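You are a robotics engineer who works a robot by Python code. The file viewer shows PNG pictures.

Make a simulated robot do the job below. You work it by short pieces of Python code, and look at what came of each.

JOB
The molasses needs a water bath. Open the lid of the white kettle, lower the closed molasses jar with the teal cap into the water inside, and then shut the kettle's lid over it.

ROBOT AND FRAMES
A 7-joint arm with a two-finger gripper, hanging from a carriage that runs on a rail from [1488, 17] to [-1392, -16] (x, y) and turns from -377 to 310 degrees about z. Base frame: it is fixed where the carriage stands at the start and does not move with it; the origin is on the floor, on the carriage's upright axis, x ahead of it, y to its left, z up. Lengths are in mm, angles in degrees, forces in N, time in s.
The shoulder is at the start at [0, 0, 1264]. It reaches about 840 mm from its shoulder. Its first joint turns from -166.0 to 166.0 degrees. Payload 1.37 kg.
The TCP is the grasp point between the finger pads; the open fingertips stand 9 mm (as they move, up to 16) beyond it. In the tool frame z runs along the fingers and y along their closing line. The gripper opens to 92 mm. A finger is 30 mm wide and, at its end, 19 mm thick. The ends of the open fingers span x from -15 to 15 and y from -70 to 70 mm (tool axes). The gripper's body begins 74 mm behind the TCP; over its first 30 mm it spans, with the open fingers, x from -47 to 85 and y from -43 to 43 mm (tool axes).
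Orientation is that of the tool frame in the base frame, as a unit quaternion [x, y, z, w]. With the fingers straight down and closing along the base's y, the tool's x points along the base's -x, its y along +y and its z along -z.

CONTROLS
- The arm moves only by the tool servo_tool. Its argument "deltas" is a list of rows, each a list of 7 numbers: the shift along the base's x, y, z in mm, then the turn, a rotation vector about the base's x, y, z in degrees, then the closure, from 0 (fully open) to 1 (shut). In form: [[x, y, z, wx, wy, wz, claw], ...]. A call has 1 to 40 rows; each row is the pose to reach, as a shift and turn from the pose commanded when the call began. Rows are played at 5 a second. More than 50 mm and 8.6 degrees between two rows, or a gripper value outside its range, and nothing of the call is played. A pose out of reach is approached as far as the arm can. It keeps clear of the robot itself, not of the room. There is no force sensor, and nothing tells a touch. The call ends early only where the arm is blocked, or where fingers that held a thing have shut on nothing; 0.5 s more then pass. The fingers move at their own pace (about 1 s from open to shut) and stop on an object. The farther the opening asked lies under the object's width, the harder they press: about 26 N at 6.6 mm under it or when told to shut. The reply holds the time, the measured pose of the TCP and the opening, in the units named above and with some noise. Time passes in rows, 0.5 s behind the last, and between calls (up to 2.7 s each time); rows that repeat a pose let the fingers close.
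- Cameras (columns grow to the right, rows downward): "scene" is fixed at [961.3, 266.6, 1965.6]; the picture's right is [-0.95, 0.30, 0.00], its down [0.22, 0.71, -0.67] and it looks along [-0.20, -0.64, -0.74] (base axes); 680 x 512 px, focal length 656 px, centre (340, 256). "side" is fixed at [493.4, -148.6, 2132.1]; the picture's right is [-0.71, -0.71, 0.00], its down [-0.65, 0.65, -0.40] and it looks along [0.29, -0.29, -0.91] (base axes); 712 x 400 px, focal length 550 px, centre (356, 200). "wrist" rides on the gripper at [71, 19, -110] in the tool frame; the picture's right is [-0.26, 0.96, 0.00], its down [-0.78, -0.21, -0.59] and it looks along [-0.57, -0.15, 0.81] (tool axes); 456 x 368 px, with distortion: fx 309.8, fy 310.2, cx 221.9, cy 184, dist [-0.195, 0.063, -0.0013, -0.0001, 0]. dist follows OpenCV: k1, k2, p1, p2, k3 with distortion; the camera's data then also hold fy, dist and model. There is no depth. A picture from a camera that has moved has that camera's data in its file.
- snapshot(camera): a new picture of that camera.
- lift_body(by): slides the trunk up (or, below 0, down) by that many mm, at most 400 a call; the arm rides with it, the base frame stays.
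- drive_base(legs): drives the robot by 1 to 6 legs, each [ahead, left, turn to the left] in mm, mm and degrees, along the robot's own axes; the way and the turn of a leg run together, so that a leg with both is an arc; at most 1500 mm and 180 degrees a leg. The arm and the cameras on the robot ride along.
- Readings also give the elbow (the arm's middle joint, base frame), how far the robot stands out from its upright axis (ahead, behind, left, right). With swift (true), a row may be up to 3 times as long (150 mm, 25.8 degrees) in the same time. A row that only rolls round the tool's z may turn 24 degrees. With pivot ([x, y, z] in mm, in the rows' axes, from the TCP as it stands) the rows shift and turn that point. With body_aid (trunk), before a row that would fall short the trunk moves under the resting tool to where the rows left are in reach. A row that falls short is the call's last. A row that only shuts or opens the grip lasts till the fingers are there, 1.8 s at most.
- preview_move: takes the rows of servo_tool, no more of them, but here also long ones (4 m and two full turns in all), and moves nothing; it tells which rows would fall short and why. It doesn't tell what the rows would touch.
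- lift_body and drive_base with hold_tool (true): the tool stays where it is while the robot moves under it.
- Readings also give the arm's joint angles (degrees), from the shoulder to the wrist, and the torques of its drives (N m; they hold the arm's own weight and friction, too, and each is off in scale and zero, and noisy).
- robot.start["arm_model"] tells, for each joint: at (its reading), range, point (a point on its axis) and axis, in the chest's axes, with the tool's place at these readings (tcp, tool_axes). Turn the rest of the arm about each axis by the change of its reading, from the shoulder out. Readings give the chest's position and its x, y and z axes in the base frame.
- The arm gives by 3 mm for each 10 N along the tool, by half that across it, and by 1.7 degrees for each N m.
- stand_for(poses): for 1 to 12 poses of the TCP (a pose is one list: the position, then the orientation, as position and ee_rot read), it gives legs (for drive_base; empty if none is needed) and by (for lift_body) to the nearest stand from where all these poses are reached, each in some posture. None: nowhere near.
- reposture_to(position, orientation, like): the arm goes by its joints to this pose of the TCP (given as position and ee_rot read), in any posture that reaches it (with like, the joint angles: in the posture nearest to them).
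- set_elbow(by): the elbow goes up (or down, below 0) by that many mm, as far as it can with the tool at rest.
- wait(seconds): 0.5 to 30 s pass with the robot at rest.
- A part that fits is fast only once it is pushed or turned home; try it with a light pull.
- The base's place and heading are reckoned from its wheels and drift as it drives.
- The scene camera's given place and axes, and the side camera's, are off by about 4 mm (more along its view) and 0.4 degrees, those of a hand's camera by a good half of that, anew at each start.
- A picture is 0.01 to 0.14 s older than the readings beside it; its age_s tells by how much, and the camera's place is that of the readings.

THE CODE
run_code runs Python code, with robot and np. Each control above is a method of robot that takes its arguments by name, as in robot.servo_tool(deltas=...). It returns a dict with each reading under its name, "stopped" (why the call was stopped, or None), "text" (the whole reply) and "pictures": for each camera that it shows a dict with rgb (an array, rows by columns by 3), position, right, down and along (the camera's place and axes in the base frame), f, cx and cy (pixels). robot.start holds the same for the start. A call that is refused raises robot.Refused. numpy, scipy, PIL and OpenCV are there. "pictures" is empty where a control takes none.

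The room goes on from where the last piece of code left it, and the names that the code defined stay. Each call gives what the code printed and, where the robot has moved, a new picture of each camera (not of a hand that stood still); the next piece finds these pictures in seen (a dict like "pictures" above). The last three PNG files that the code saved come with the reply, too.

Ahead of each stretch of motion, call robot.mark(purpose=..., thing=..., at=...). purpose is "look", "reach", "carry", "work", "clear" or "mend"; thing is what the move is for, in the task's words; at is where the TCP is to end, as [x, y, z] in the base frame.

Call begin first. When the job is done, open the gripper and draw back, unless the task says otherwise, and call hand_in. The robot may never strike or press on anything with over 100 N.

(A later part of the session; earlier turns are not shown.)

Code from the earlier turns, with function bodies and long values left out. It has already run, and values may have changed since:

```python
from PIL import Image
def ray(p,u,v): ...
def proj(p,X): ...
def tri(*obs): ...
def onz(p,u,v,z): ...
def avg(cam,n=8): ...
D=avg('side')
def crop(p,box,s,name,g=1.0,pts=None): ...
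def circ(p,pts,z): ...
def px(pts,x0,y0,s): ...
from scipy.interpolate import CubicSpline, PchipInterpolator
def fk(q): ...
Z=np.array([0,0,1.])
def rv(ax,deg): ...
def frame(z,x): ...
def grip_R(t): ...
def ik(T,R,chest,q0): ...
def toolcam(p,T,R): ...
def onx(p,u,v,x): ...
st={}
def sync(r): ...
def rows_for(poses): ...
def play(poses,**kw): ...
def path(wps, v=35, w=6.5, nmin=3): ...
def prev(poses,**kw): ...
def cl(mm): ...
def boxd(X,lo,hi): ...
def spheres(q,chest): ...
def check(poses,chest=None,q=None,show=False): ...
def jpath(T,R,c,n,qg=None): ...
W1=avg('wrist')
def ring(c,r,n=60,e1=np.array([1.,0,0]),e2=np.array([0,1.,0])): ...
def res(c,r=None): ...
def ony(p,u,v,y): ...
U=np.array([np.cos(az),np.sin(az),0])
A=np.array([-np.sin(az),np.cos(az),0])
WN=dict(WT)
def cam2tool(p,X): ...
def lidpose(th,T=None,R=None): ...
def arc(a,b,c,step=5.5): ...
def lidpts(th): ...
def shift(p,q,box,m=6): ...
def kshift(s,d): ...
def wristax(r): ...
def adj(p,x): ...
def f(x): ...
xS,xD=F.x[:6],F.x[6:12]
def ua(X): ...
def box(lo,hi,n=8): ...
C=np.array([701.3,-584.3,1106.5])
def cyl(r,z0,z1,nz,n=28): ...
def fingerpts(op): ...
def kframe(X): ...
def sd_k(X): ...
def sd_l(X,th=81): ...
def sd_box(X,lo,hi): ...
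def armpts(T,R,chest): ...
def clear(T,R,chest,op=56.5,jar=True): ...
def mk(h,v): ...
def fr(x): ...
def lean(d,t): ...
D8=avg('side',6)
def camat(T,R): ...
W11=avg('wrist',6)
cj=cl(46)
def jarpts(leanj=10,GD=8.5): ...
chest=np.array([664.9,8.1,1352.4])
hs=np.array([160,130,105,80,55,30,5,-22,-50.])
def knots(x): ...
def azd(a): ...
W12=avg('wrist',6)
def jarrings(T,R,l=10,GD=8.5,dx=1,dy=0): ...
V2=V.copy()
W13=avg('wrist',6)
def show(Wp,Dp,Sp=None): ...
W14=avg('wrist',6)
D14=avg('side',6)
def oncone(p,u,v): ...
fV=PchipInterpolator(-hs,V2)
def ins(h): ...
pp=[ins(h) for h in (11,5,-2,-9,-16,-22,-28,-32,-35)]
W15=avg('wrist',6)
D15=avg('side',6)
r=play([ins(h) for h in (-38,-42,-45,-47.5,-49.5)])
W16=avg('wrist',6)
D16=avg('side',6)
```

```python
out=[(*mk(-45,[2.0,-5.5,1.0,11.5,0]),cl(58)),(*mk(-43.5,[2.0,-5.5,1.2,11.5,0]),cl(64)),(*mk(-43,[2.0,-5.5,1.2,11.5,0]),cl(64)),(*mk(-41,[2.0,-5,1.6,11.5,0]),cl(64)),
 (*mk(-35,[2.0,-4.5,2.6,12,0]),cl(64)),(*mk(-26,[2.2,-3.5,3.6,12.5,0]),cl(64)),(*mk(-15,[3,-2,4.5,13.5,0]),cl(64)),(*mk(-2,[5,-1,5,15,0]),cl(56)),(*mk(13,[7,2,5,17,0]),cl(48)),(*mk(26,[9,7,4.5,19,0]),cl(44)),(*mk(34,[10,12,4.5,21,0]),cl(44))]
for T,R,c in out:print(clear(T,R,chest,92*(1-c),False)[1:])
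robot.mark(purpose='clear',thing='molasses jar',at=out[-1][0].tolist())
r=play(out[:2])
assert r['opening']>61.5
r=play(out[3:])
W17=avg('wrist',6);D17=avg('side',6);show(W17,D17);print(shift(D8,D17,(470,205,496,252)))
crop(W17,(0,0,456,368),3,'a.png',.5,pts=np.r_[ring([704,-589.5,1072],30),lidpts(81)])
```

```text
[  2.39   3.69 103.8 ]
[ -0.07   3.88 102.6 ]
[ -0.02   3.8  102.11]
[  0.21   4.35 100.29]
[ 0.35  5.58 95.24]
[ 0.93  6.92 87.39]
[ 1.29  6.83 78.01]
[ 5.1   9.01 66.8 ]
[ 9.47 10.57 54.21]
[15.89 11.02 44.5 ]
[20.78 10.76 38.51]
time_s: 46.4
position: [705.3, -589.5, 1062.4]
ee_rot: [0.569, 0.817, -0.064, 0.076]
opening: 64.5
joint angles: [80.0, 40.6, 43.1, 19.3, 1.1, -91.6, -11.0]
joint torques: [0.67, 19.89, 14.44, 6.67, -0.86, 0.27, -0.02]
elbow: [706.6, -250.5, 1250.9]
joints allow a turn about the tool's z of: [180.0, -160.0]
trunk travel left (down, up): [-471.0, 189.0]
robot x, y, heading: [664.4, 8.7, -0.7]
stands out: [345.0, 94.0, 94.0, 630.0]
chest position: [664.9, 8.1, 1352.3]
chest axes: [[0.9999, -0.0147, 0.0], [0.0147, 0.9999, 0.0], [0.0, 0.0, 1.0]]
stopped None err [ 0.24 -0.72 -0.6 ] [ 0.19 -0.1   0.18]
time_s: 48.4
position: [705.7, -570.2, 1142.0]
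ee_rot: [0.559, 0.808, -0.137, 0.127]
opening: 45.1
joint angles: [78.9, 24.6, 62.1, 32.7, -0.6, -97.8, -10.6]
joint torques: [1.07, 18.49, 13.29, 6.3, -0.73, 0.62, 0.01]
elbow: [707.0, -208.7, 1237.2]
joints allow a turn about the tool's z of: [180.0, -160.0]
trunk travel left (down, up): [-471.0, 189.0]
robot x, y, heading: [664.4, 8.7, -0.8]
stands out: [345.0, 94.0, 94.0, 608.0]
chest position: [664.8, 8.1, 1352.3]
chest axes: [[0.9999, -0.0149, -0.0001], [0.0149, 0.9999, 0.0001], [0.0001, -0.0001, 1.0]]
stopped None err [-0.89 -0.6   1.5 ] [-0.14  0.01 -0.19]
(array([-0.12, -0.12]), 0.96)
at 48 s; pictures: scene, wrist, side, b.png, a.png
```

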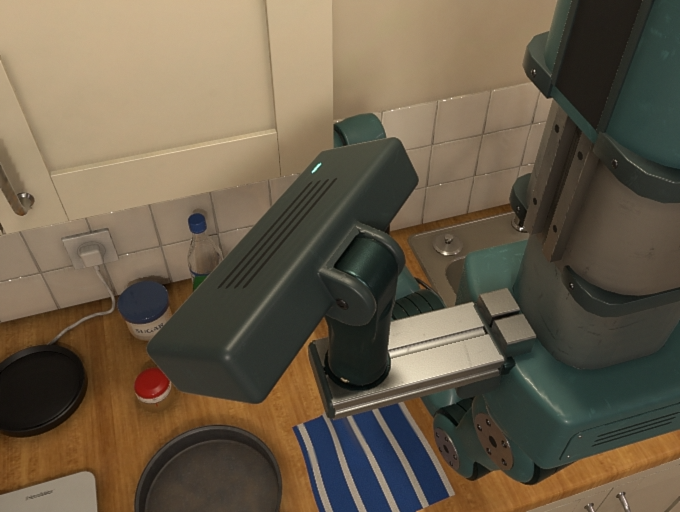

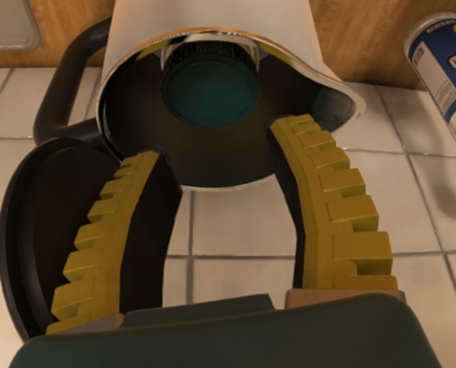

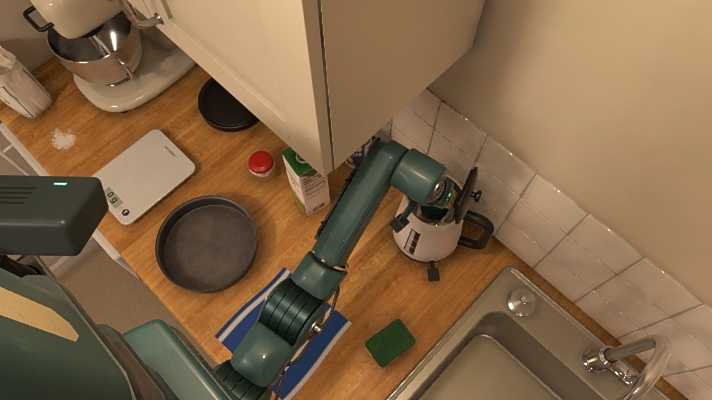

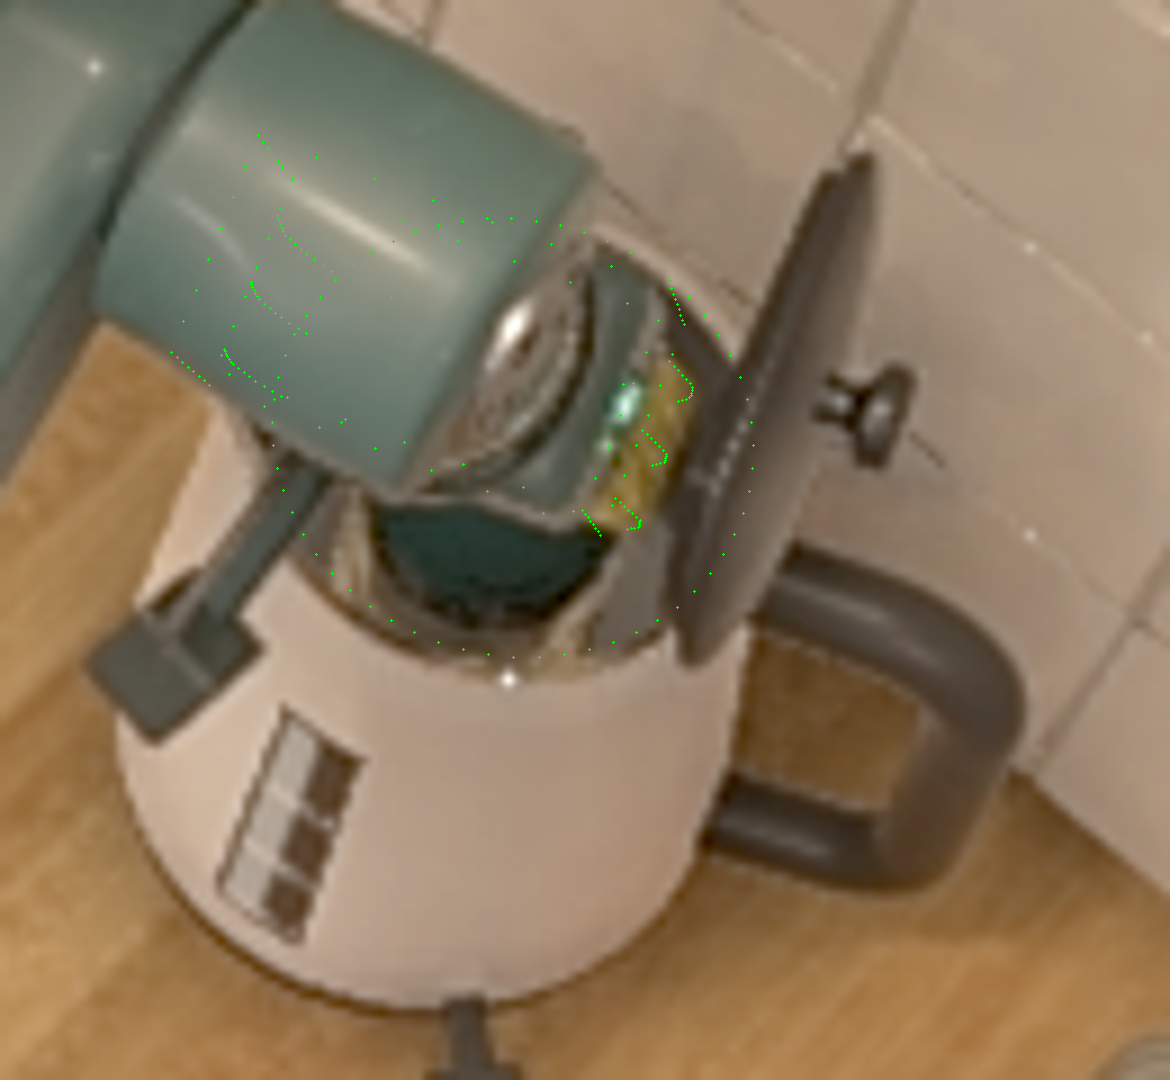

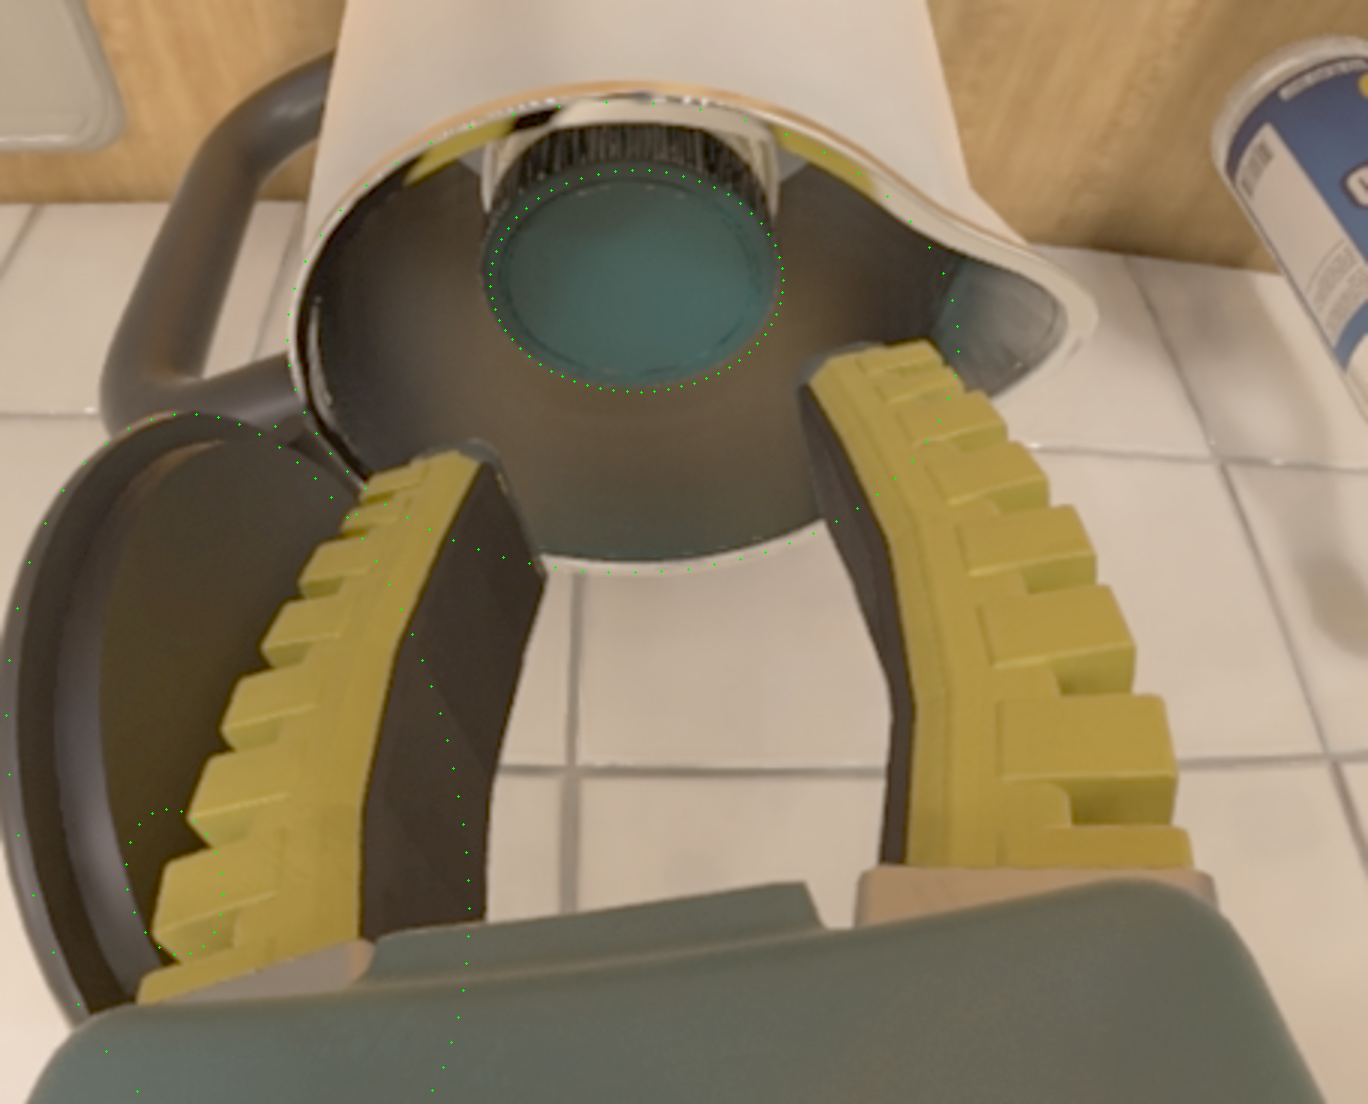

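```python
K=np.array([713.4,-580.6,1131.5]);H=np.array([642.4,-607.0,1108.])
R1=grip_R(44);Tg1=K-R1.apply([-7.5,0,5.5])
Tk,Rk=lidpose(81,Tg1,R1);n81=rv(A,-81).apply(Z)
Tp=Tk+24*n81+22*A
wps=[(*mk(44,[9,60,1,31,0]),cl(44)),(C+[0,0,52]-18*U+112*A,rv(A,-22)*grip_R(41),cl(43)),(C+[0,0,70]-72*U+98*A,rv(A,-58)*R1,cl(42)),(Tp,Rk,cl(42))]
pp=path(wps,v=26,w=6.3);print(len(pp))
full=pp+[(Tk,Rk,cl(42))]+[(*lidpose(t,Tg1,R1),cl(42)) for t in (70,55,40,25,10,0)]
check(full,show=True);prev(full)
for T,R,c in pp:print(clear(T,R,chest,92*(1-c),False)[1:].round(),end=' ')
rr=np.array(rows_for(pp));print(np.linalg.norm(np.diff(rr[:,:3],axis=0),axis=1).max(),np.linalg.norm(np.diff(rr[:,3:6],axis=0),axis=1).max())
```

```text
18
0 [ 704. -561. 1143.] [ 80.  20.  65.  36.   0. -98. -11.] 0.0
1 [ 698. -544. 1146.] [ 81.  11.  70.  44.   2. -98. -11.] 0.0
2 [ 689. -525. 1151.] [ 84.   2.  75.  51.   6. -98. -11.] 0.0
3 [ 679. -511. 1153.] [ 87.  -3.  78.  56.  12. -98. -11.] 0.0
4 [ 668. -498. 1155.] [ 92.  -7.  79.  59.  20. -99. -10.] 0.0
5 [ 657. -489. 1156.] [ 97. -10.  81.  61.  28. -99.  -9.] 0.0
6 [ 647. -485. 1158.] [101. -11.  81.  61.  35. -98.  -7.] 0.0
7 [ 638. -486. 1161.] [105. -10.  80.  59.  42. -98.  -6.] 0.0
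8 [ 628. -489. 1163.] [109.  -7.  79.  56.  48. -99.  -5.] 0.0
9 [ 618. -494. 1166.] [112.  -3.  77.  52.  54. -99.  -3.] 0.0
10 [ 609. -500. 1169.] [ 114.    2.   74.   48.   59. -100.   -1.] 0.0
11 [ 603. -507. 1173.] [ 116.    7.   71.   44.   64. -100.    1.] 0.0
12 [ 600. -515. 1176.] [ 117.   11.   68.   40.   69. -100.    3.] 0.0
13 [ 600. -526. 1179.] [118.  16.  64.  36.  73. -99.   5.] 0.0
14 [ 600. -544. 1183.] [118.  23.  58.  32.  77. -97.   6.] 0.0
15 [ 600. -565. 1186.] [118.  32.  49.  27.  81. -96.   6.] 0.0
16 [ 600. -581. 1189.] [117.  39.  41.  24.  83. -95.   6.] 0.0
17 [ 600. -589. 1190.] [117.  44.  37.  22.  84. -94.   5.] 0.0
18 [ 630. -601. 1186.] [114.  43.  37.  22.  84. -91.   6.] 0.0
19 [ 644. -596. 1187.] [111.  35.  47.  28.  75. -91.   5.] 0.0
20 [ 663. -589. 1183.] [107.  26.  55.  36.  63. -90.   4.] 0.0
21 [ 680. -583. 1174.] [101.  18.  61.  43.  49. -90.   0.] 0.0
22 [ 695. -578. 1160.] [ 95.  11.  65.  49.  34. -88.  -4.] 0.0
23 [ 706. -574. 1143.] [ 88.   5.  66.  54.  19. -84.  -8.] 0.0
24 [ 710. -572. 1130.] [ 83.   2.  65.  56.   9. -80. -11.] 0.0
ik err 0.0 {'cab': (28, 0), 'cabhandle': (351, 0), 'wall': (60, 18), 'milk': (178, 24), 'tap': (88, 17), 'bottle': (167, 24), 'kettle': (-6, 24), 'lid': (-43, 21)}
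every row is in reach
[18. 10. 38.] [20. 10. 40.] [28. 11. 50.] [37. 15. 68.] [47. 23. 98.] [ 54.  33. 129.] [ 60.  37. 155.] [ 65.  38. 181.] [ 69.  38. 204.] [ 73.  37. 222.] [ 76.  35. 239.] [ 77.  30. 252.] [ 74.  25. 264.] [ 70.  18. 272.] [ 64.  17. 280.] [ 61.   9. 283.] [ 59.  14. 286.] [ 59.  18. 287.] 21.72459718830948 6.588183104915441
at 48 s; pictures: scene, wrist, side
```

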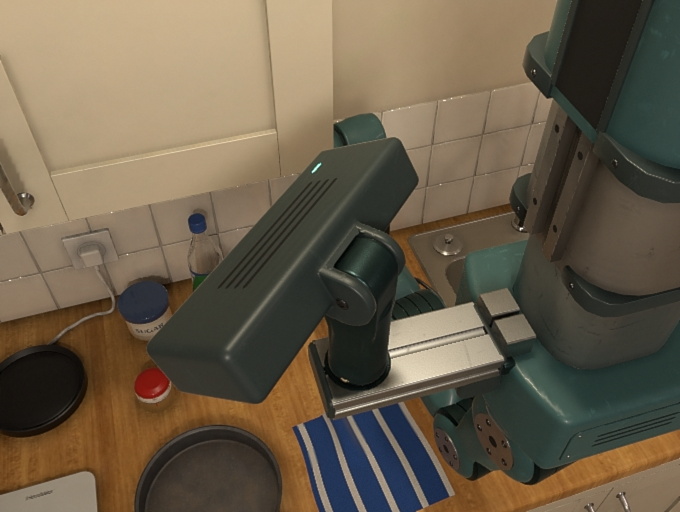

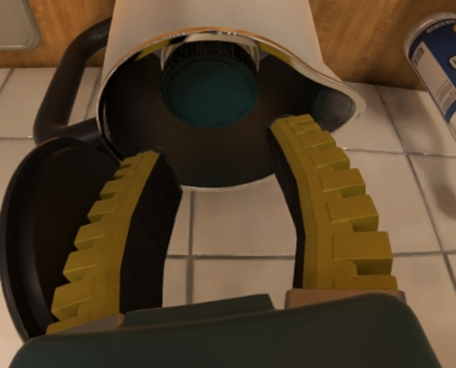

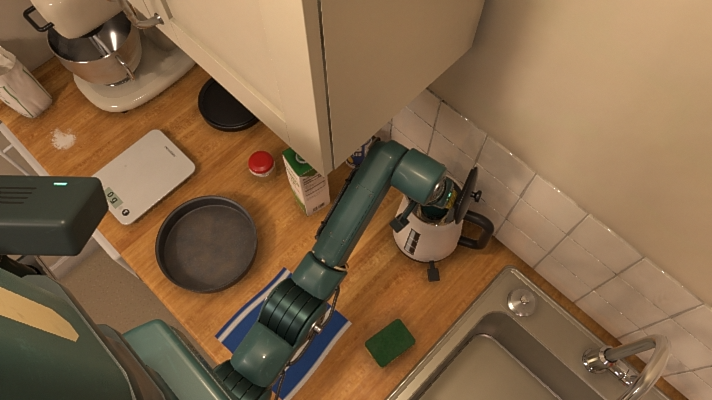

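```python
wps[2]=(C+[0,0,70]-86*U+92*A,rv(A,-60)*R1,cl(42))
pp=path(wps,v=26,w=6.3);cm=np.array([clear(T,R,chest,92*(1-c),False)[1:] for T,R,c in pp]);print(cm[:,1].round())
tx=robot.preview_move(deltas=[[float(x) for x in r] for r in rows_for(pp)])['text'];assert 'every row' in tx and cm.min()>8
robot.mark(purpose='reach',thing="kettle's lid",at=Tk.tolist())
r=play(pp)
W18=avg('wrist',6);D18=avg('side',6);pose18=(st['T'].copy(),st['R'],r)
crop(W18,(60,0,400,280),4,'a.png',.5,pts=lidpts(81))
crop(D18,(385,150,515,290),7,'b.png',.6)
```

```text
[10. 10. 11. 15. 23. 33. 37. 38. 38. 38. 33. 28. 25. 24. 20. 14. 17. 18.]
time_s: 52.8
position: [601.0, -588.6, 1192.4]
ee_rot: [0.603, 0.439, 0.33, 0.579]
opening: 43.5
joint angles: [116.4, 43.9, 37.4, 20.3, 84.3, -94.1, 5.1]
joint torques: [0.3, 19.27, 14.31, 6.57, 1.23, 0.34, 0.02]
elbow: [542.7, -231.7, 1250.6]
joints allow a turn about the tool's z of: [170.0, -190.0]
trunk travel left (down, up): [-471.0, 189.0]
robot x, y, heading: [664.4, 8.7, -0.8]
stands out: [345.0, 309.0, 94.0, 620.0]
chest position: [664.9, 8.1, 1352.4]
chest axes: [[0.9999, -0.0148, 0.0], [0.0148, 0.9999, 0.0], [0.0, 0.0, 1.0]]
stopped None err [1.24 0.14 2.35] [-0.1   0.02  0.1 ]
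at 53 s; pictures: scene, wrist, side, a.png, b.png
```

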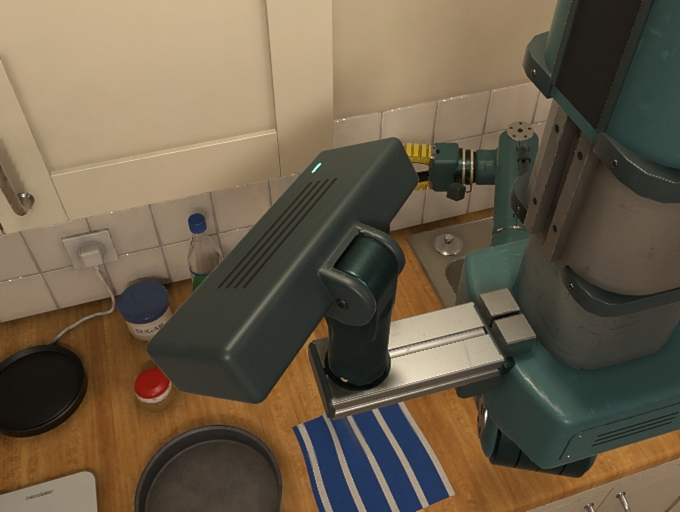

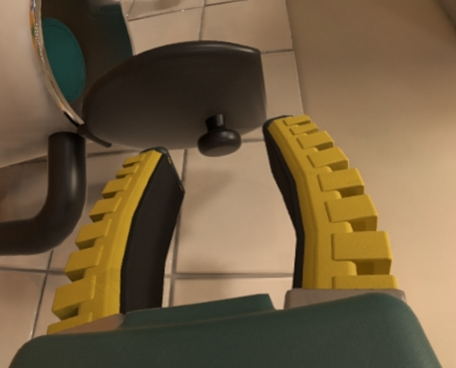

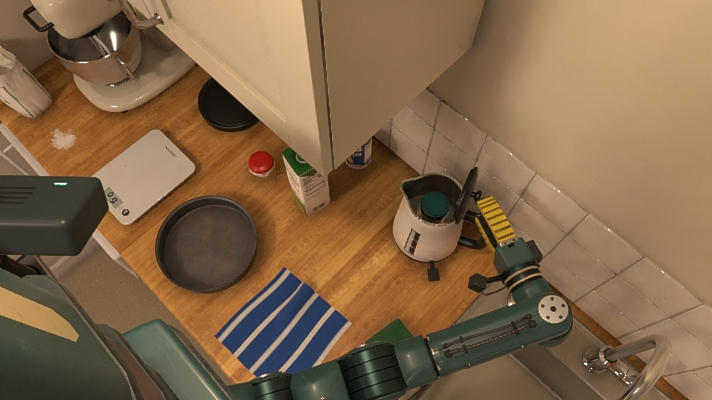

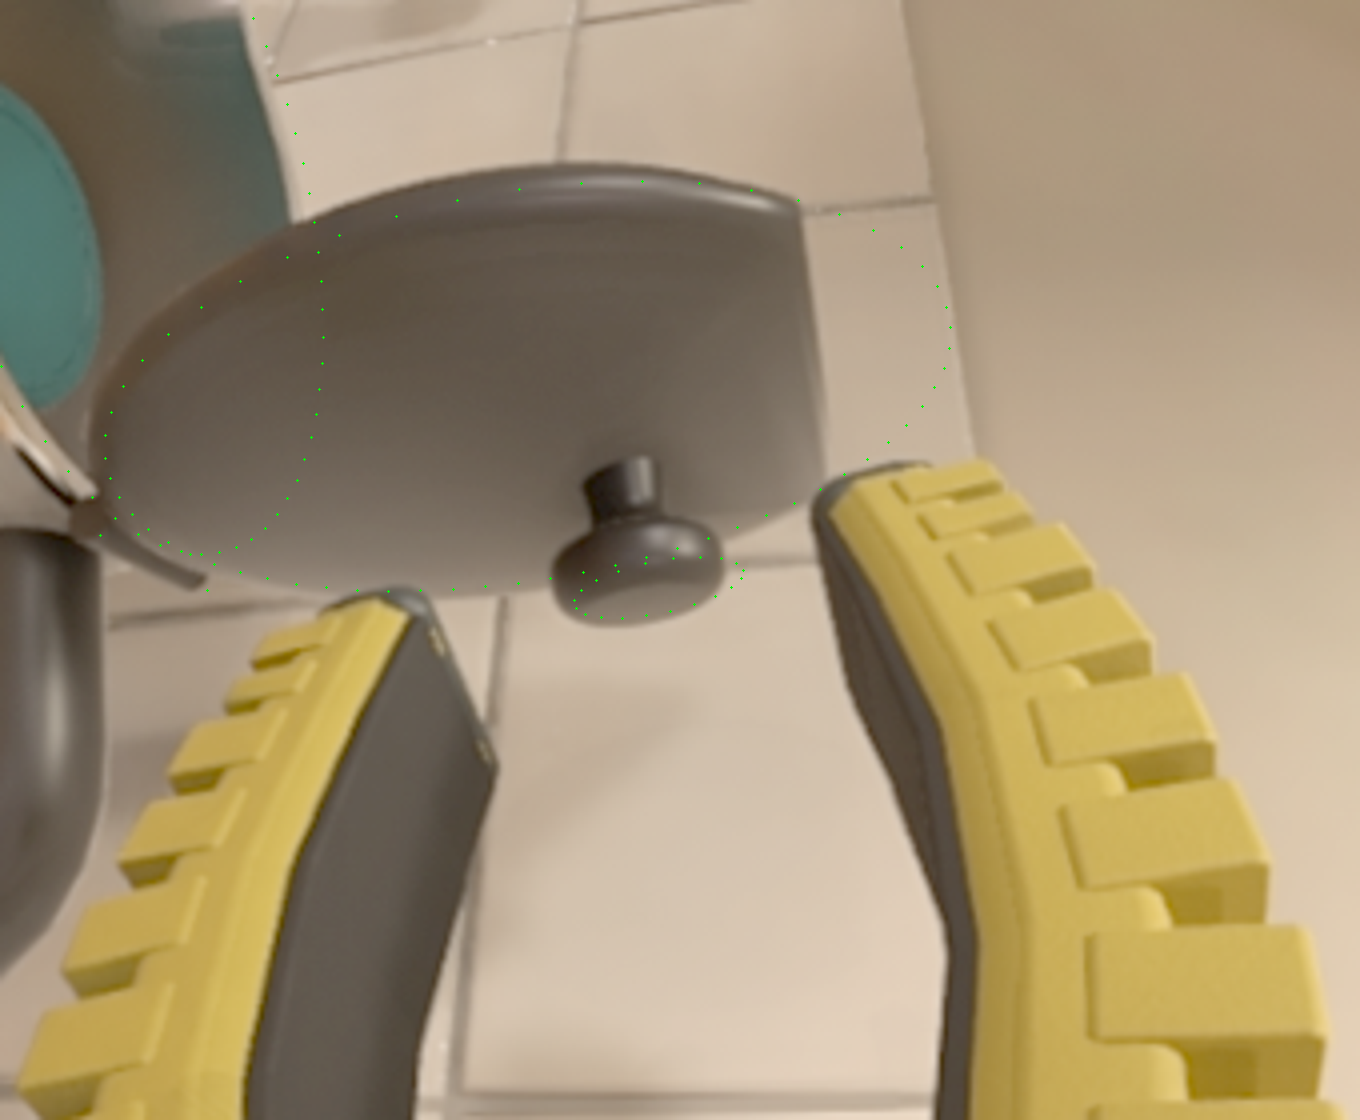

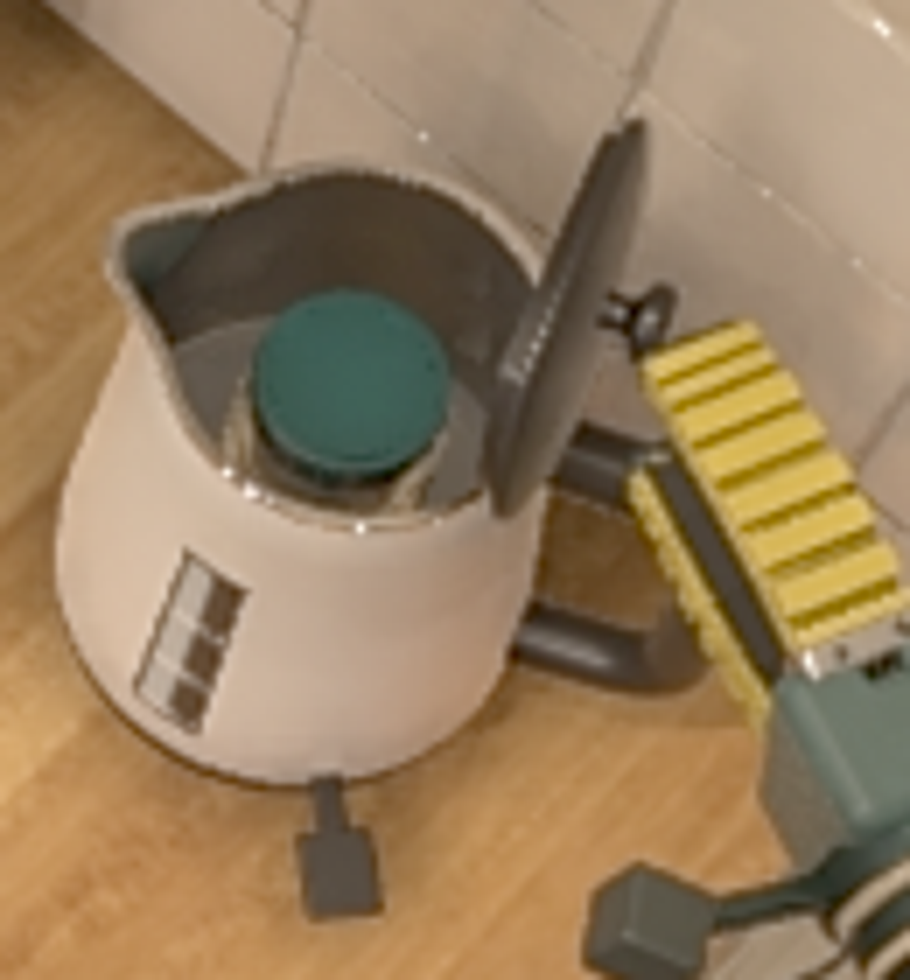

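```python
o,d1=ray(WN,60+552/4,582/4);o,d2=ray(WN,60+724/4,556/4);o,d=ray(WN,60+638/4,571/4)
kt=o+d*23.6/np.linalg.norm(d1-d2);Kc=st['T']+st['R'].apply(kt);K81=H+rv(A,-81).apply(K-H)
print(kt,Kc,K81,tri((camat(st['T'],st['R']),60+638/4,571/4),(adj(D18,xD),385+655/7,150+320/7)))
o,d=ray(camat(st['T'],st['R']),60+638/4,571/4);Kr=o+d*((0.5*(K81+Kc)-o)@d);print(Kr)
assert np.linalg.norm(Kr-K81)<6
Tk2=Kr-Rk.apply([-7,-1.4,5.5]);print(Tk2-Tk)
pp=path([(Tk2,Rk,cl(38))],v=12)+[(Tk2,Rk,cl(30)),(Tk2,Rk,cl(15))]
r=play(pp)
W19=avg('wrist',4)
crop(W19,(60,0,400,280),4,'a.png',.5,pts=lidpts(80))
```

```text
[-7.12 -3.5  38.54] [ 631.29 -611.21 1183.03] [ 631.54 -610.39 1186.49] (array([ 633. , -612.2, 1182.5]), [0.8, 0.8])
[ 630.96 -610.77 1183.13]
[-0.58 -0.75 -1.93]
time_s: 55.2
position: [630.7, -601.8, 1187.7]
ee_rot: [0.604, 0.437, 0.329, 0.58]
opening: 17.3
joint angles: [113.1, 42.3, 38.3, 21.0, 83.7, -90.6, 5.2]
joint torques: [0.57, 18.45, 12.37, 5.95, 0.7, 0.11, 0.08]
elbow: [556.8, -233.7, 1245.9]
joints allow a turn about the tool's z of: [170.0, -190.0]
trunk travel left (down, up): [-471.0, 189.0]
robot x, y, heading: [664.4, 8.7, -0.8]
stands out: [345.0, 280.0, 94.0, 632.0]
chest position: [664.9, 8.1, 1352.4]
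chest axes: [[0.9999, -0.0149, 0.0], [0.0149, 0.9999, 0.0], [0.0, 0.0, 1.0]]
stopped None err [1.72 0.26 3.33] [-0.07 -0.06 -0.19]
at 55 s; pictures: scene, wrist, side, a.png
```

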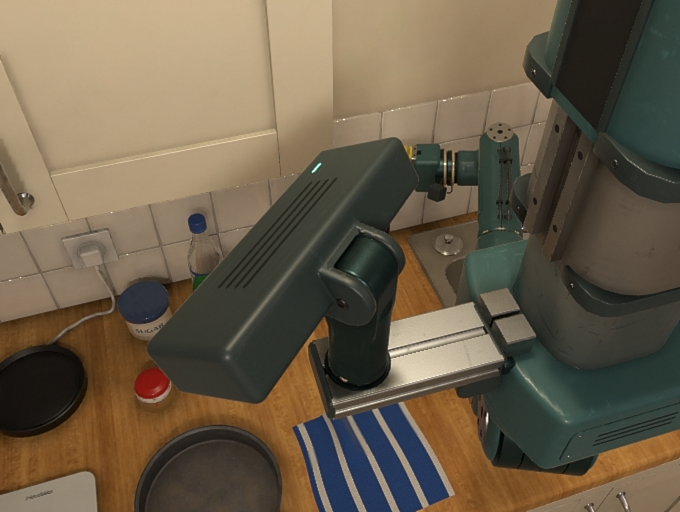

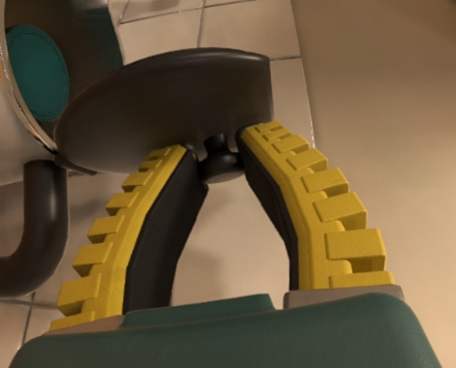

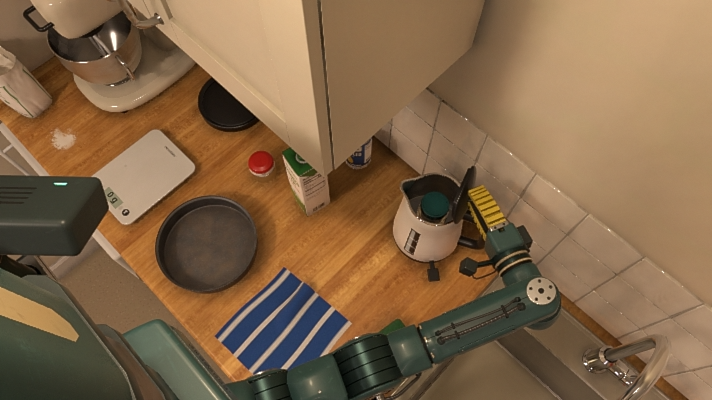

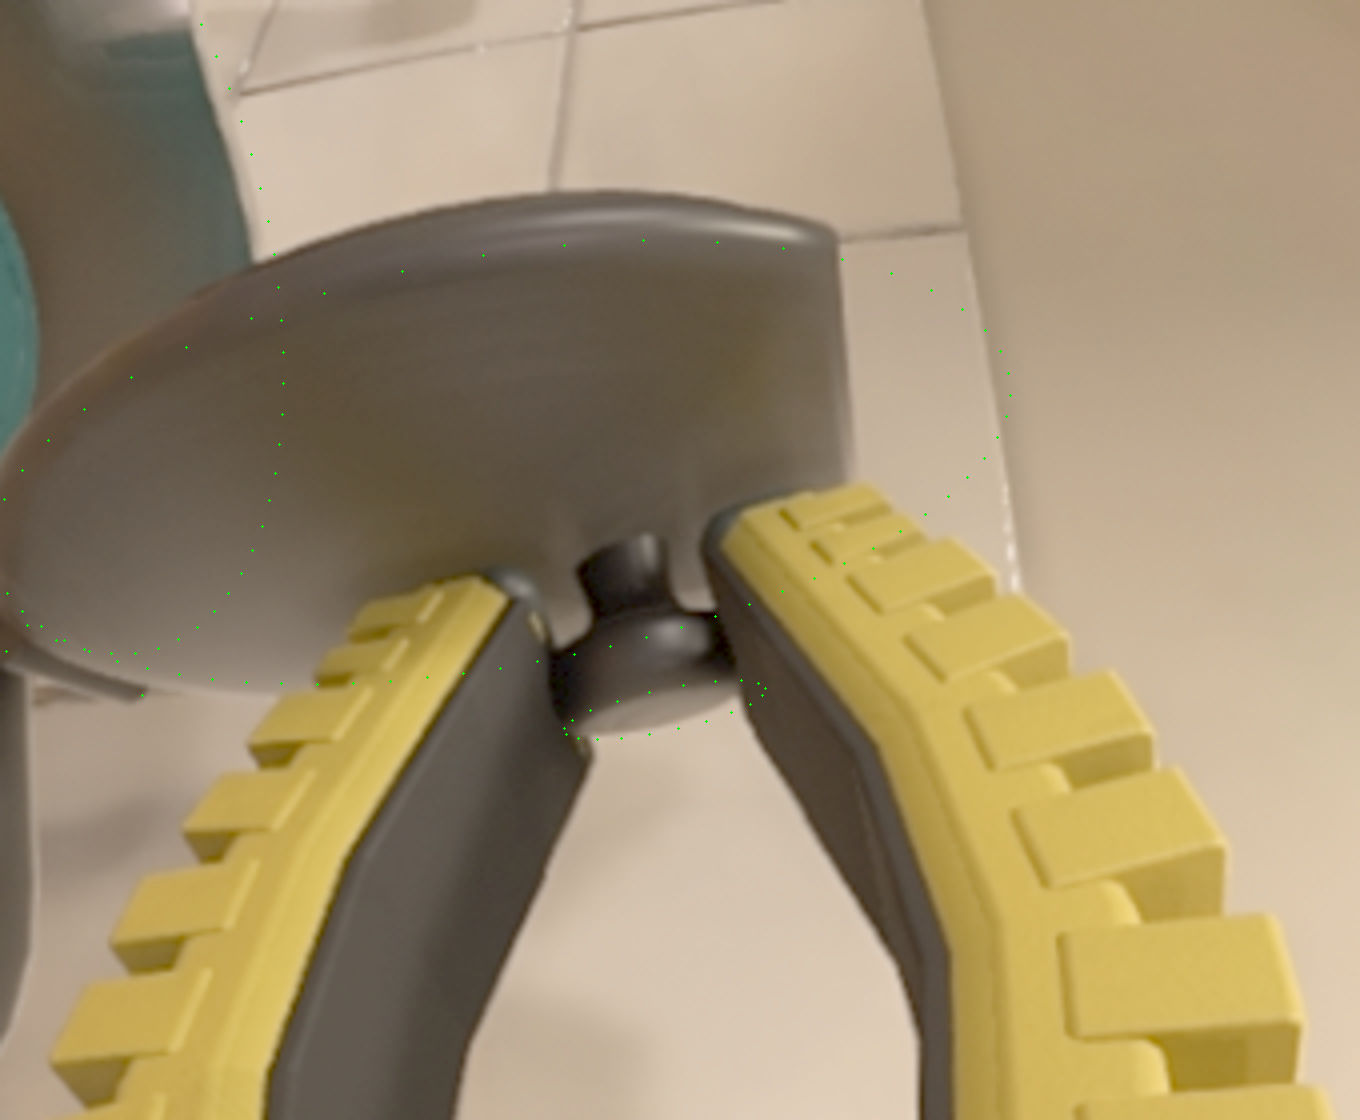

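```python
st['T']=st['T']+[1.0,.2,1.8]
o,d=ray(WN,60+645/4,672/4);kt=o+d*(-1.4-o[1])/d[1];print(kt, o+d*142)
Ta=np.array([630.4,-601.8,1187.0]);kt=o+d*142;Ka=Ta+Rk.apply(kt)
def pol(X):v=X-H;return np.degrees(np.arctan2(v[2],v@U)),np.hypot(v[2],v@U),v@A
print(pol(Ka),pol(K));th=pol(Ka)[0]-pol(K)[0];print(th)
assert 74<th<81
n=19;sp=np.minimum(1,np.minimum(np.arange(1,n+1)/3,np.arange(n,0,-1)/5));ss=np.cumsum(sp)/sp.sum()
tot=th+1.0
dT=(K-(H+rv(A,th).apply(Ka-H)))*0.7
pp=[(H+rv(A,tot*s).apply(Ta-H)+dT*s,rv(A,(tot+1.5)*s)*Rk,cl(15)) for s in ss]
prev(pp)
robot.mark(purpose='work',thing="kettle's lid",at=pp[-1][0].tolist())
r=play(pp)
W20=avg('wrist',6);D20=avg('side',6)
crop(W20,(60,0,400,280),4,'a.png',.5,pts=lidpts(0))
```

```text
[-3.58 -1.4   7.58] [-4.23 -1.58  8.61]
(np.float64(94.85177041897231), np.float64(77.20613486240224), np.float64(-0.033550165987313696)) (np.float64(17.236044996778165), np.float64(79.30911011314987), np.float64(0.5244550126254818))
77.61572542219415
every row is in reach
time_s: 59.6
position: [711.7, -572.6, 1137.4]
ee_rot: [0.533, 0.756, -0.212, 0.315]
opening: 17.8
joint angles: [82.7, 0.2, 70.8, 51.2, 10.4, -78.6, -11.3]
joint torques: [3.25, 9.54, 9.26, 4.08, -1.54, -0.08, -0.12]
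elbow: [684.6, -149.3, 1179.2]
joints allow a turn about the tool's z of: [180.0, -160.0]
trunk travel left (down, up): [-471.0, 189.0]
robot x, y, heading: [664.4, 8.7, -0.8]
stands out: [345.0, 94.0, 94.0, 608.0]
chest position: [665.4, 7.9, 1352.4]
chest axes: [[0.9999, -0.0148, 0.0006], [0.0149, 0.9999, -0.0002], [-0.0006, 0.0003, 1.0]]
stopped None err [ 0.17 -0.74  4.06] [-0.59 -0.2  -0.02]
at 60 s; pictures: scene, wrist, side, a.png
```

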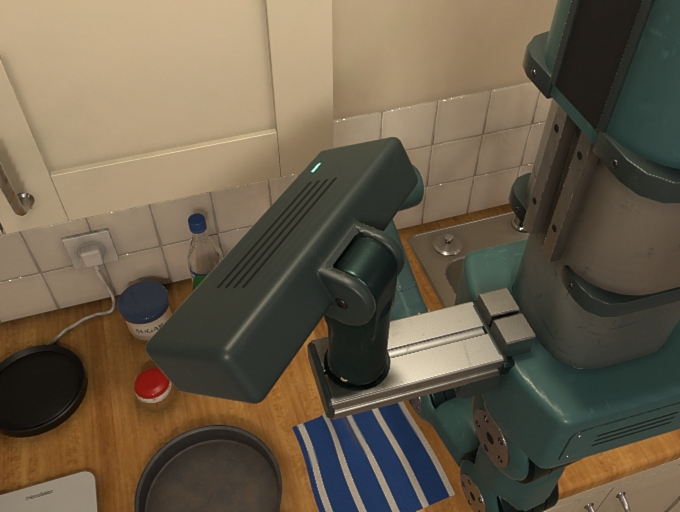

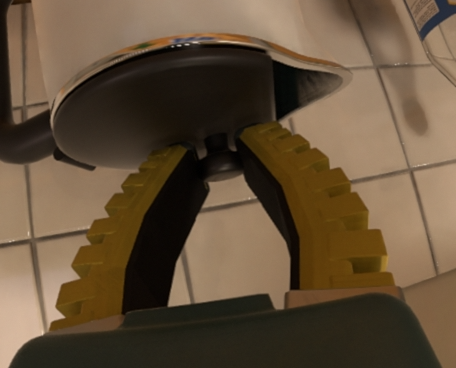

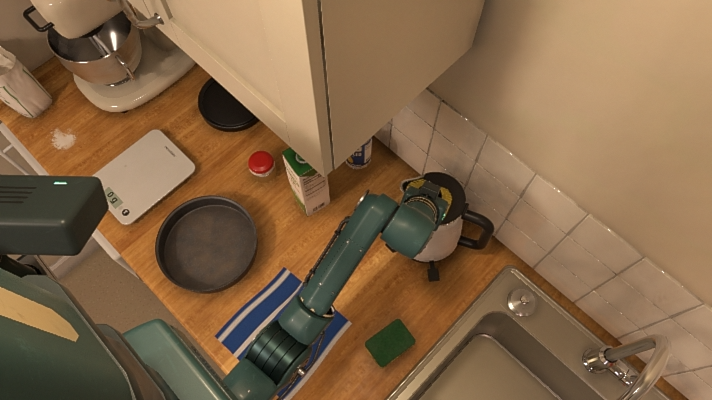

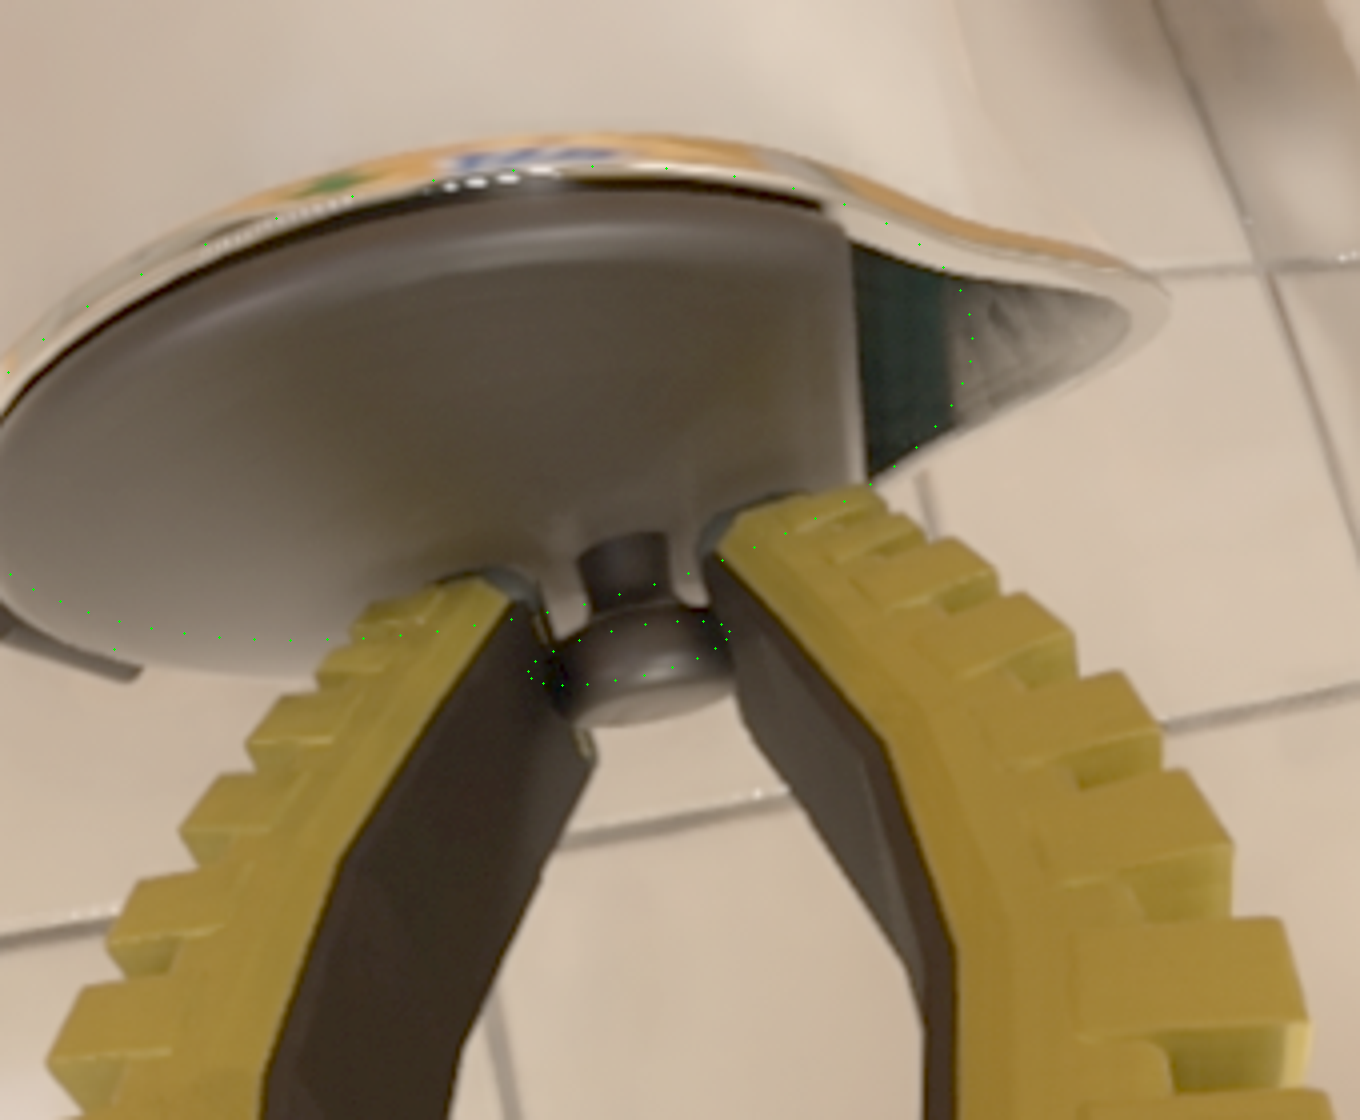

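```python
T_,R_=st['T'].copy(),st['R']
first=[(T_+2.5*Z+1*U,R_,cl(27)),(T_+5*Z+1*U,R_,cl(38)),(T_+7*Z+1*U+2*A,R_,cl(46))]
sv=dict(st);st['T'],st['R'],st['c']=first[-1]
Tend=np.array([655,-415,1190.])
rest=path([(T_+38*Z+40*A,R_,cl(66)),(Tend,lean(azd(105),40),0)],v=26)
st.update(sv);pp=first+rest;check(pp)
tx=robot.preview_move(deltas=[[float(x) for x in r] for r in rows_for(pp)])['text'];print(tx);assert 'every row' in tx
robot.mark(purpose='clear',thing="kettle's lid",at=Tend.tolist())
r=play(pp)
W21=avg('wrist',6);D21=avg('side',8)
print('knob',shift(D,D21,(424,181,442,198)),'spout',shift(D,D21,(398,176,414,194)),'lid edge',shift(D,D21,(412,168,450,182)),'switch',shift(D,D21,(424,260,442,284)),'handle',shift(D,D21,(470,205,496,252)))
crop(W21,(60,0,400,200),4,'a.png',.55)
im=Image.new('RGB',(1560,840))
for i,p in enumerate((D,D21)):
    crop(p,(380,155,510,295),6,'b.png',.6);im.paste(Image.open('b.png'),(780*i,0))
im.save('b.png')
```

```text
ik err 0.0 {'cab': (59, 5), 'cabhandle': (383, 1), 'wall': (92, 0), 'milk': (178, 0), 'tap': (325, 11), 'bottle': (165, 0), 'kettle': (0, 0), 'lid': (-24, 0)}
every row is in reach
time_s: 62.3
position: [654.0, -414.8, 1188.1]
ee_rot: [0.574, 0.744, -0.209, 0.271]
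opening: 90.1
joint angles: [86.9, -33.3, 88.9, 84.8, 8.2, -100.9, -8.1]
joint torques: [0.71, 7.46, 12.93, 5.15, -0.55, 0.79, -0.01]
elbow: [668.3, -54.5, 1165.1]
joints allow a turn about the tool's z of: [180.0, -160.0]
trunk travel left (down, up): [-471.0, 189.0]
robot x, y, heading: [664.4, 8.7, -0.8]
stands out: [345.0, 94.0, 156.0, 457.0]
chest position: [665.0, 8.1, 1352.4]
chest axes: [[0.9999, -0.0148, 0.0001], [0.0148, 0.9999, 0.0], [-0.0001, 0.0, 1.0]]
stopped None err [-1.   0.2 -1.9] [-0.02 -0.01 -0.3 ]
knob (array([-0.25,  0.25]), 0.91) spout (array([-0.5,  0.5]), 0.97) lid edge (array([-0.12,  0.12]), 0.99) switch (array([ 6.  , -0.38]), 0.42) handle (array([ 0.25, -0.38]), 0.98)
at 62 s; pictures: scene, wrist, side, a.png, b.png
```

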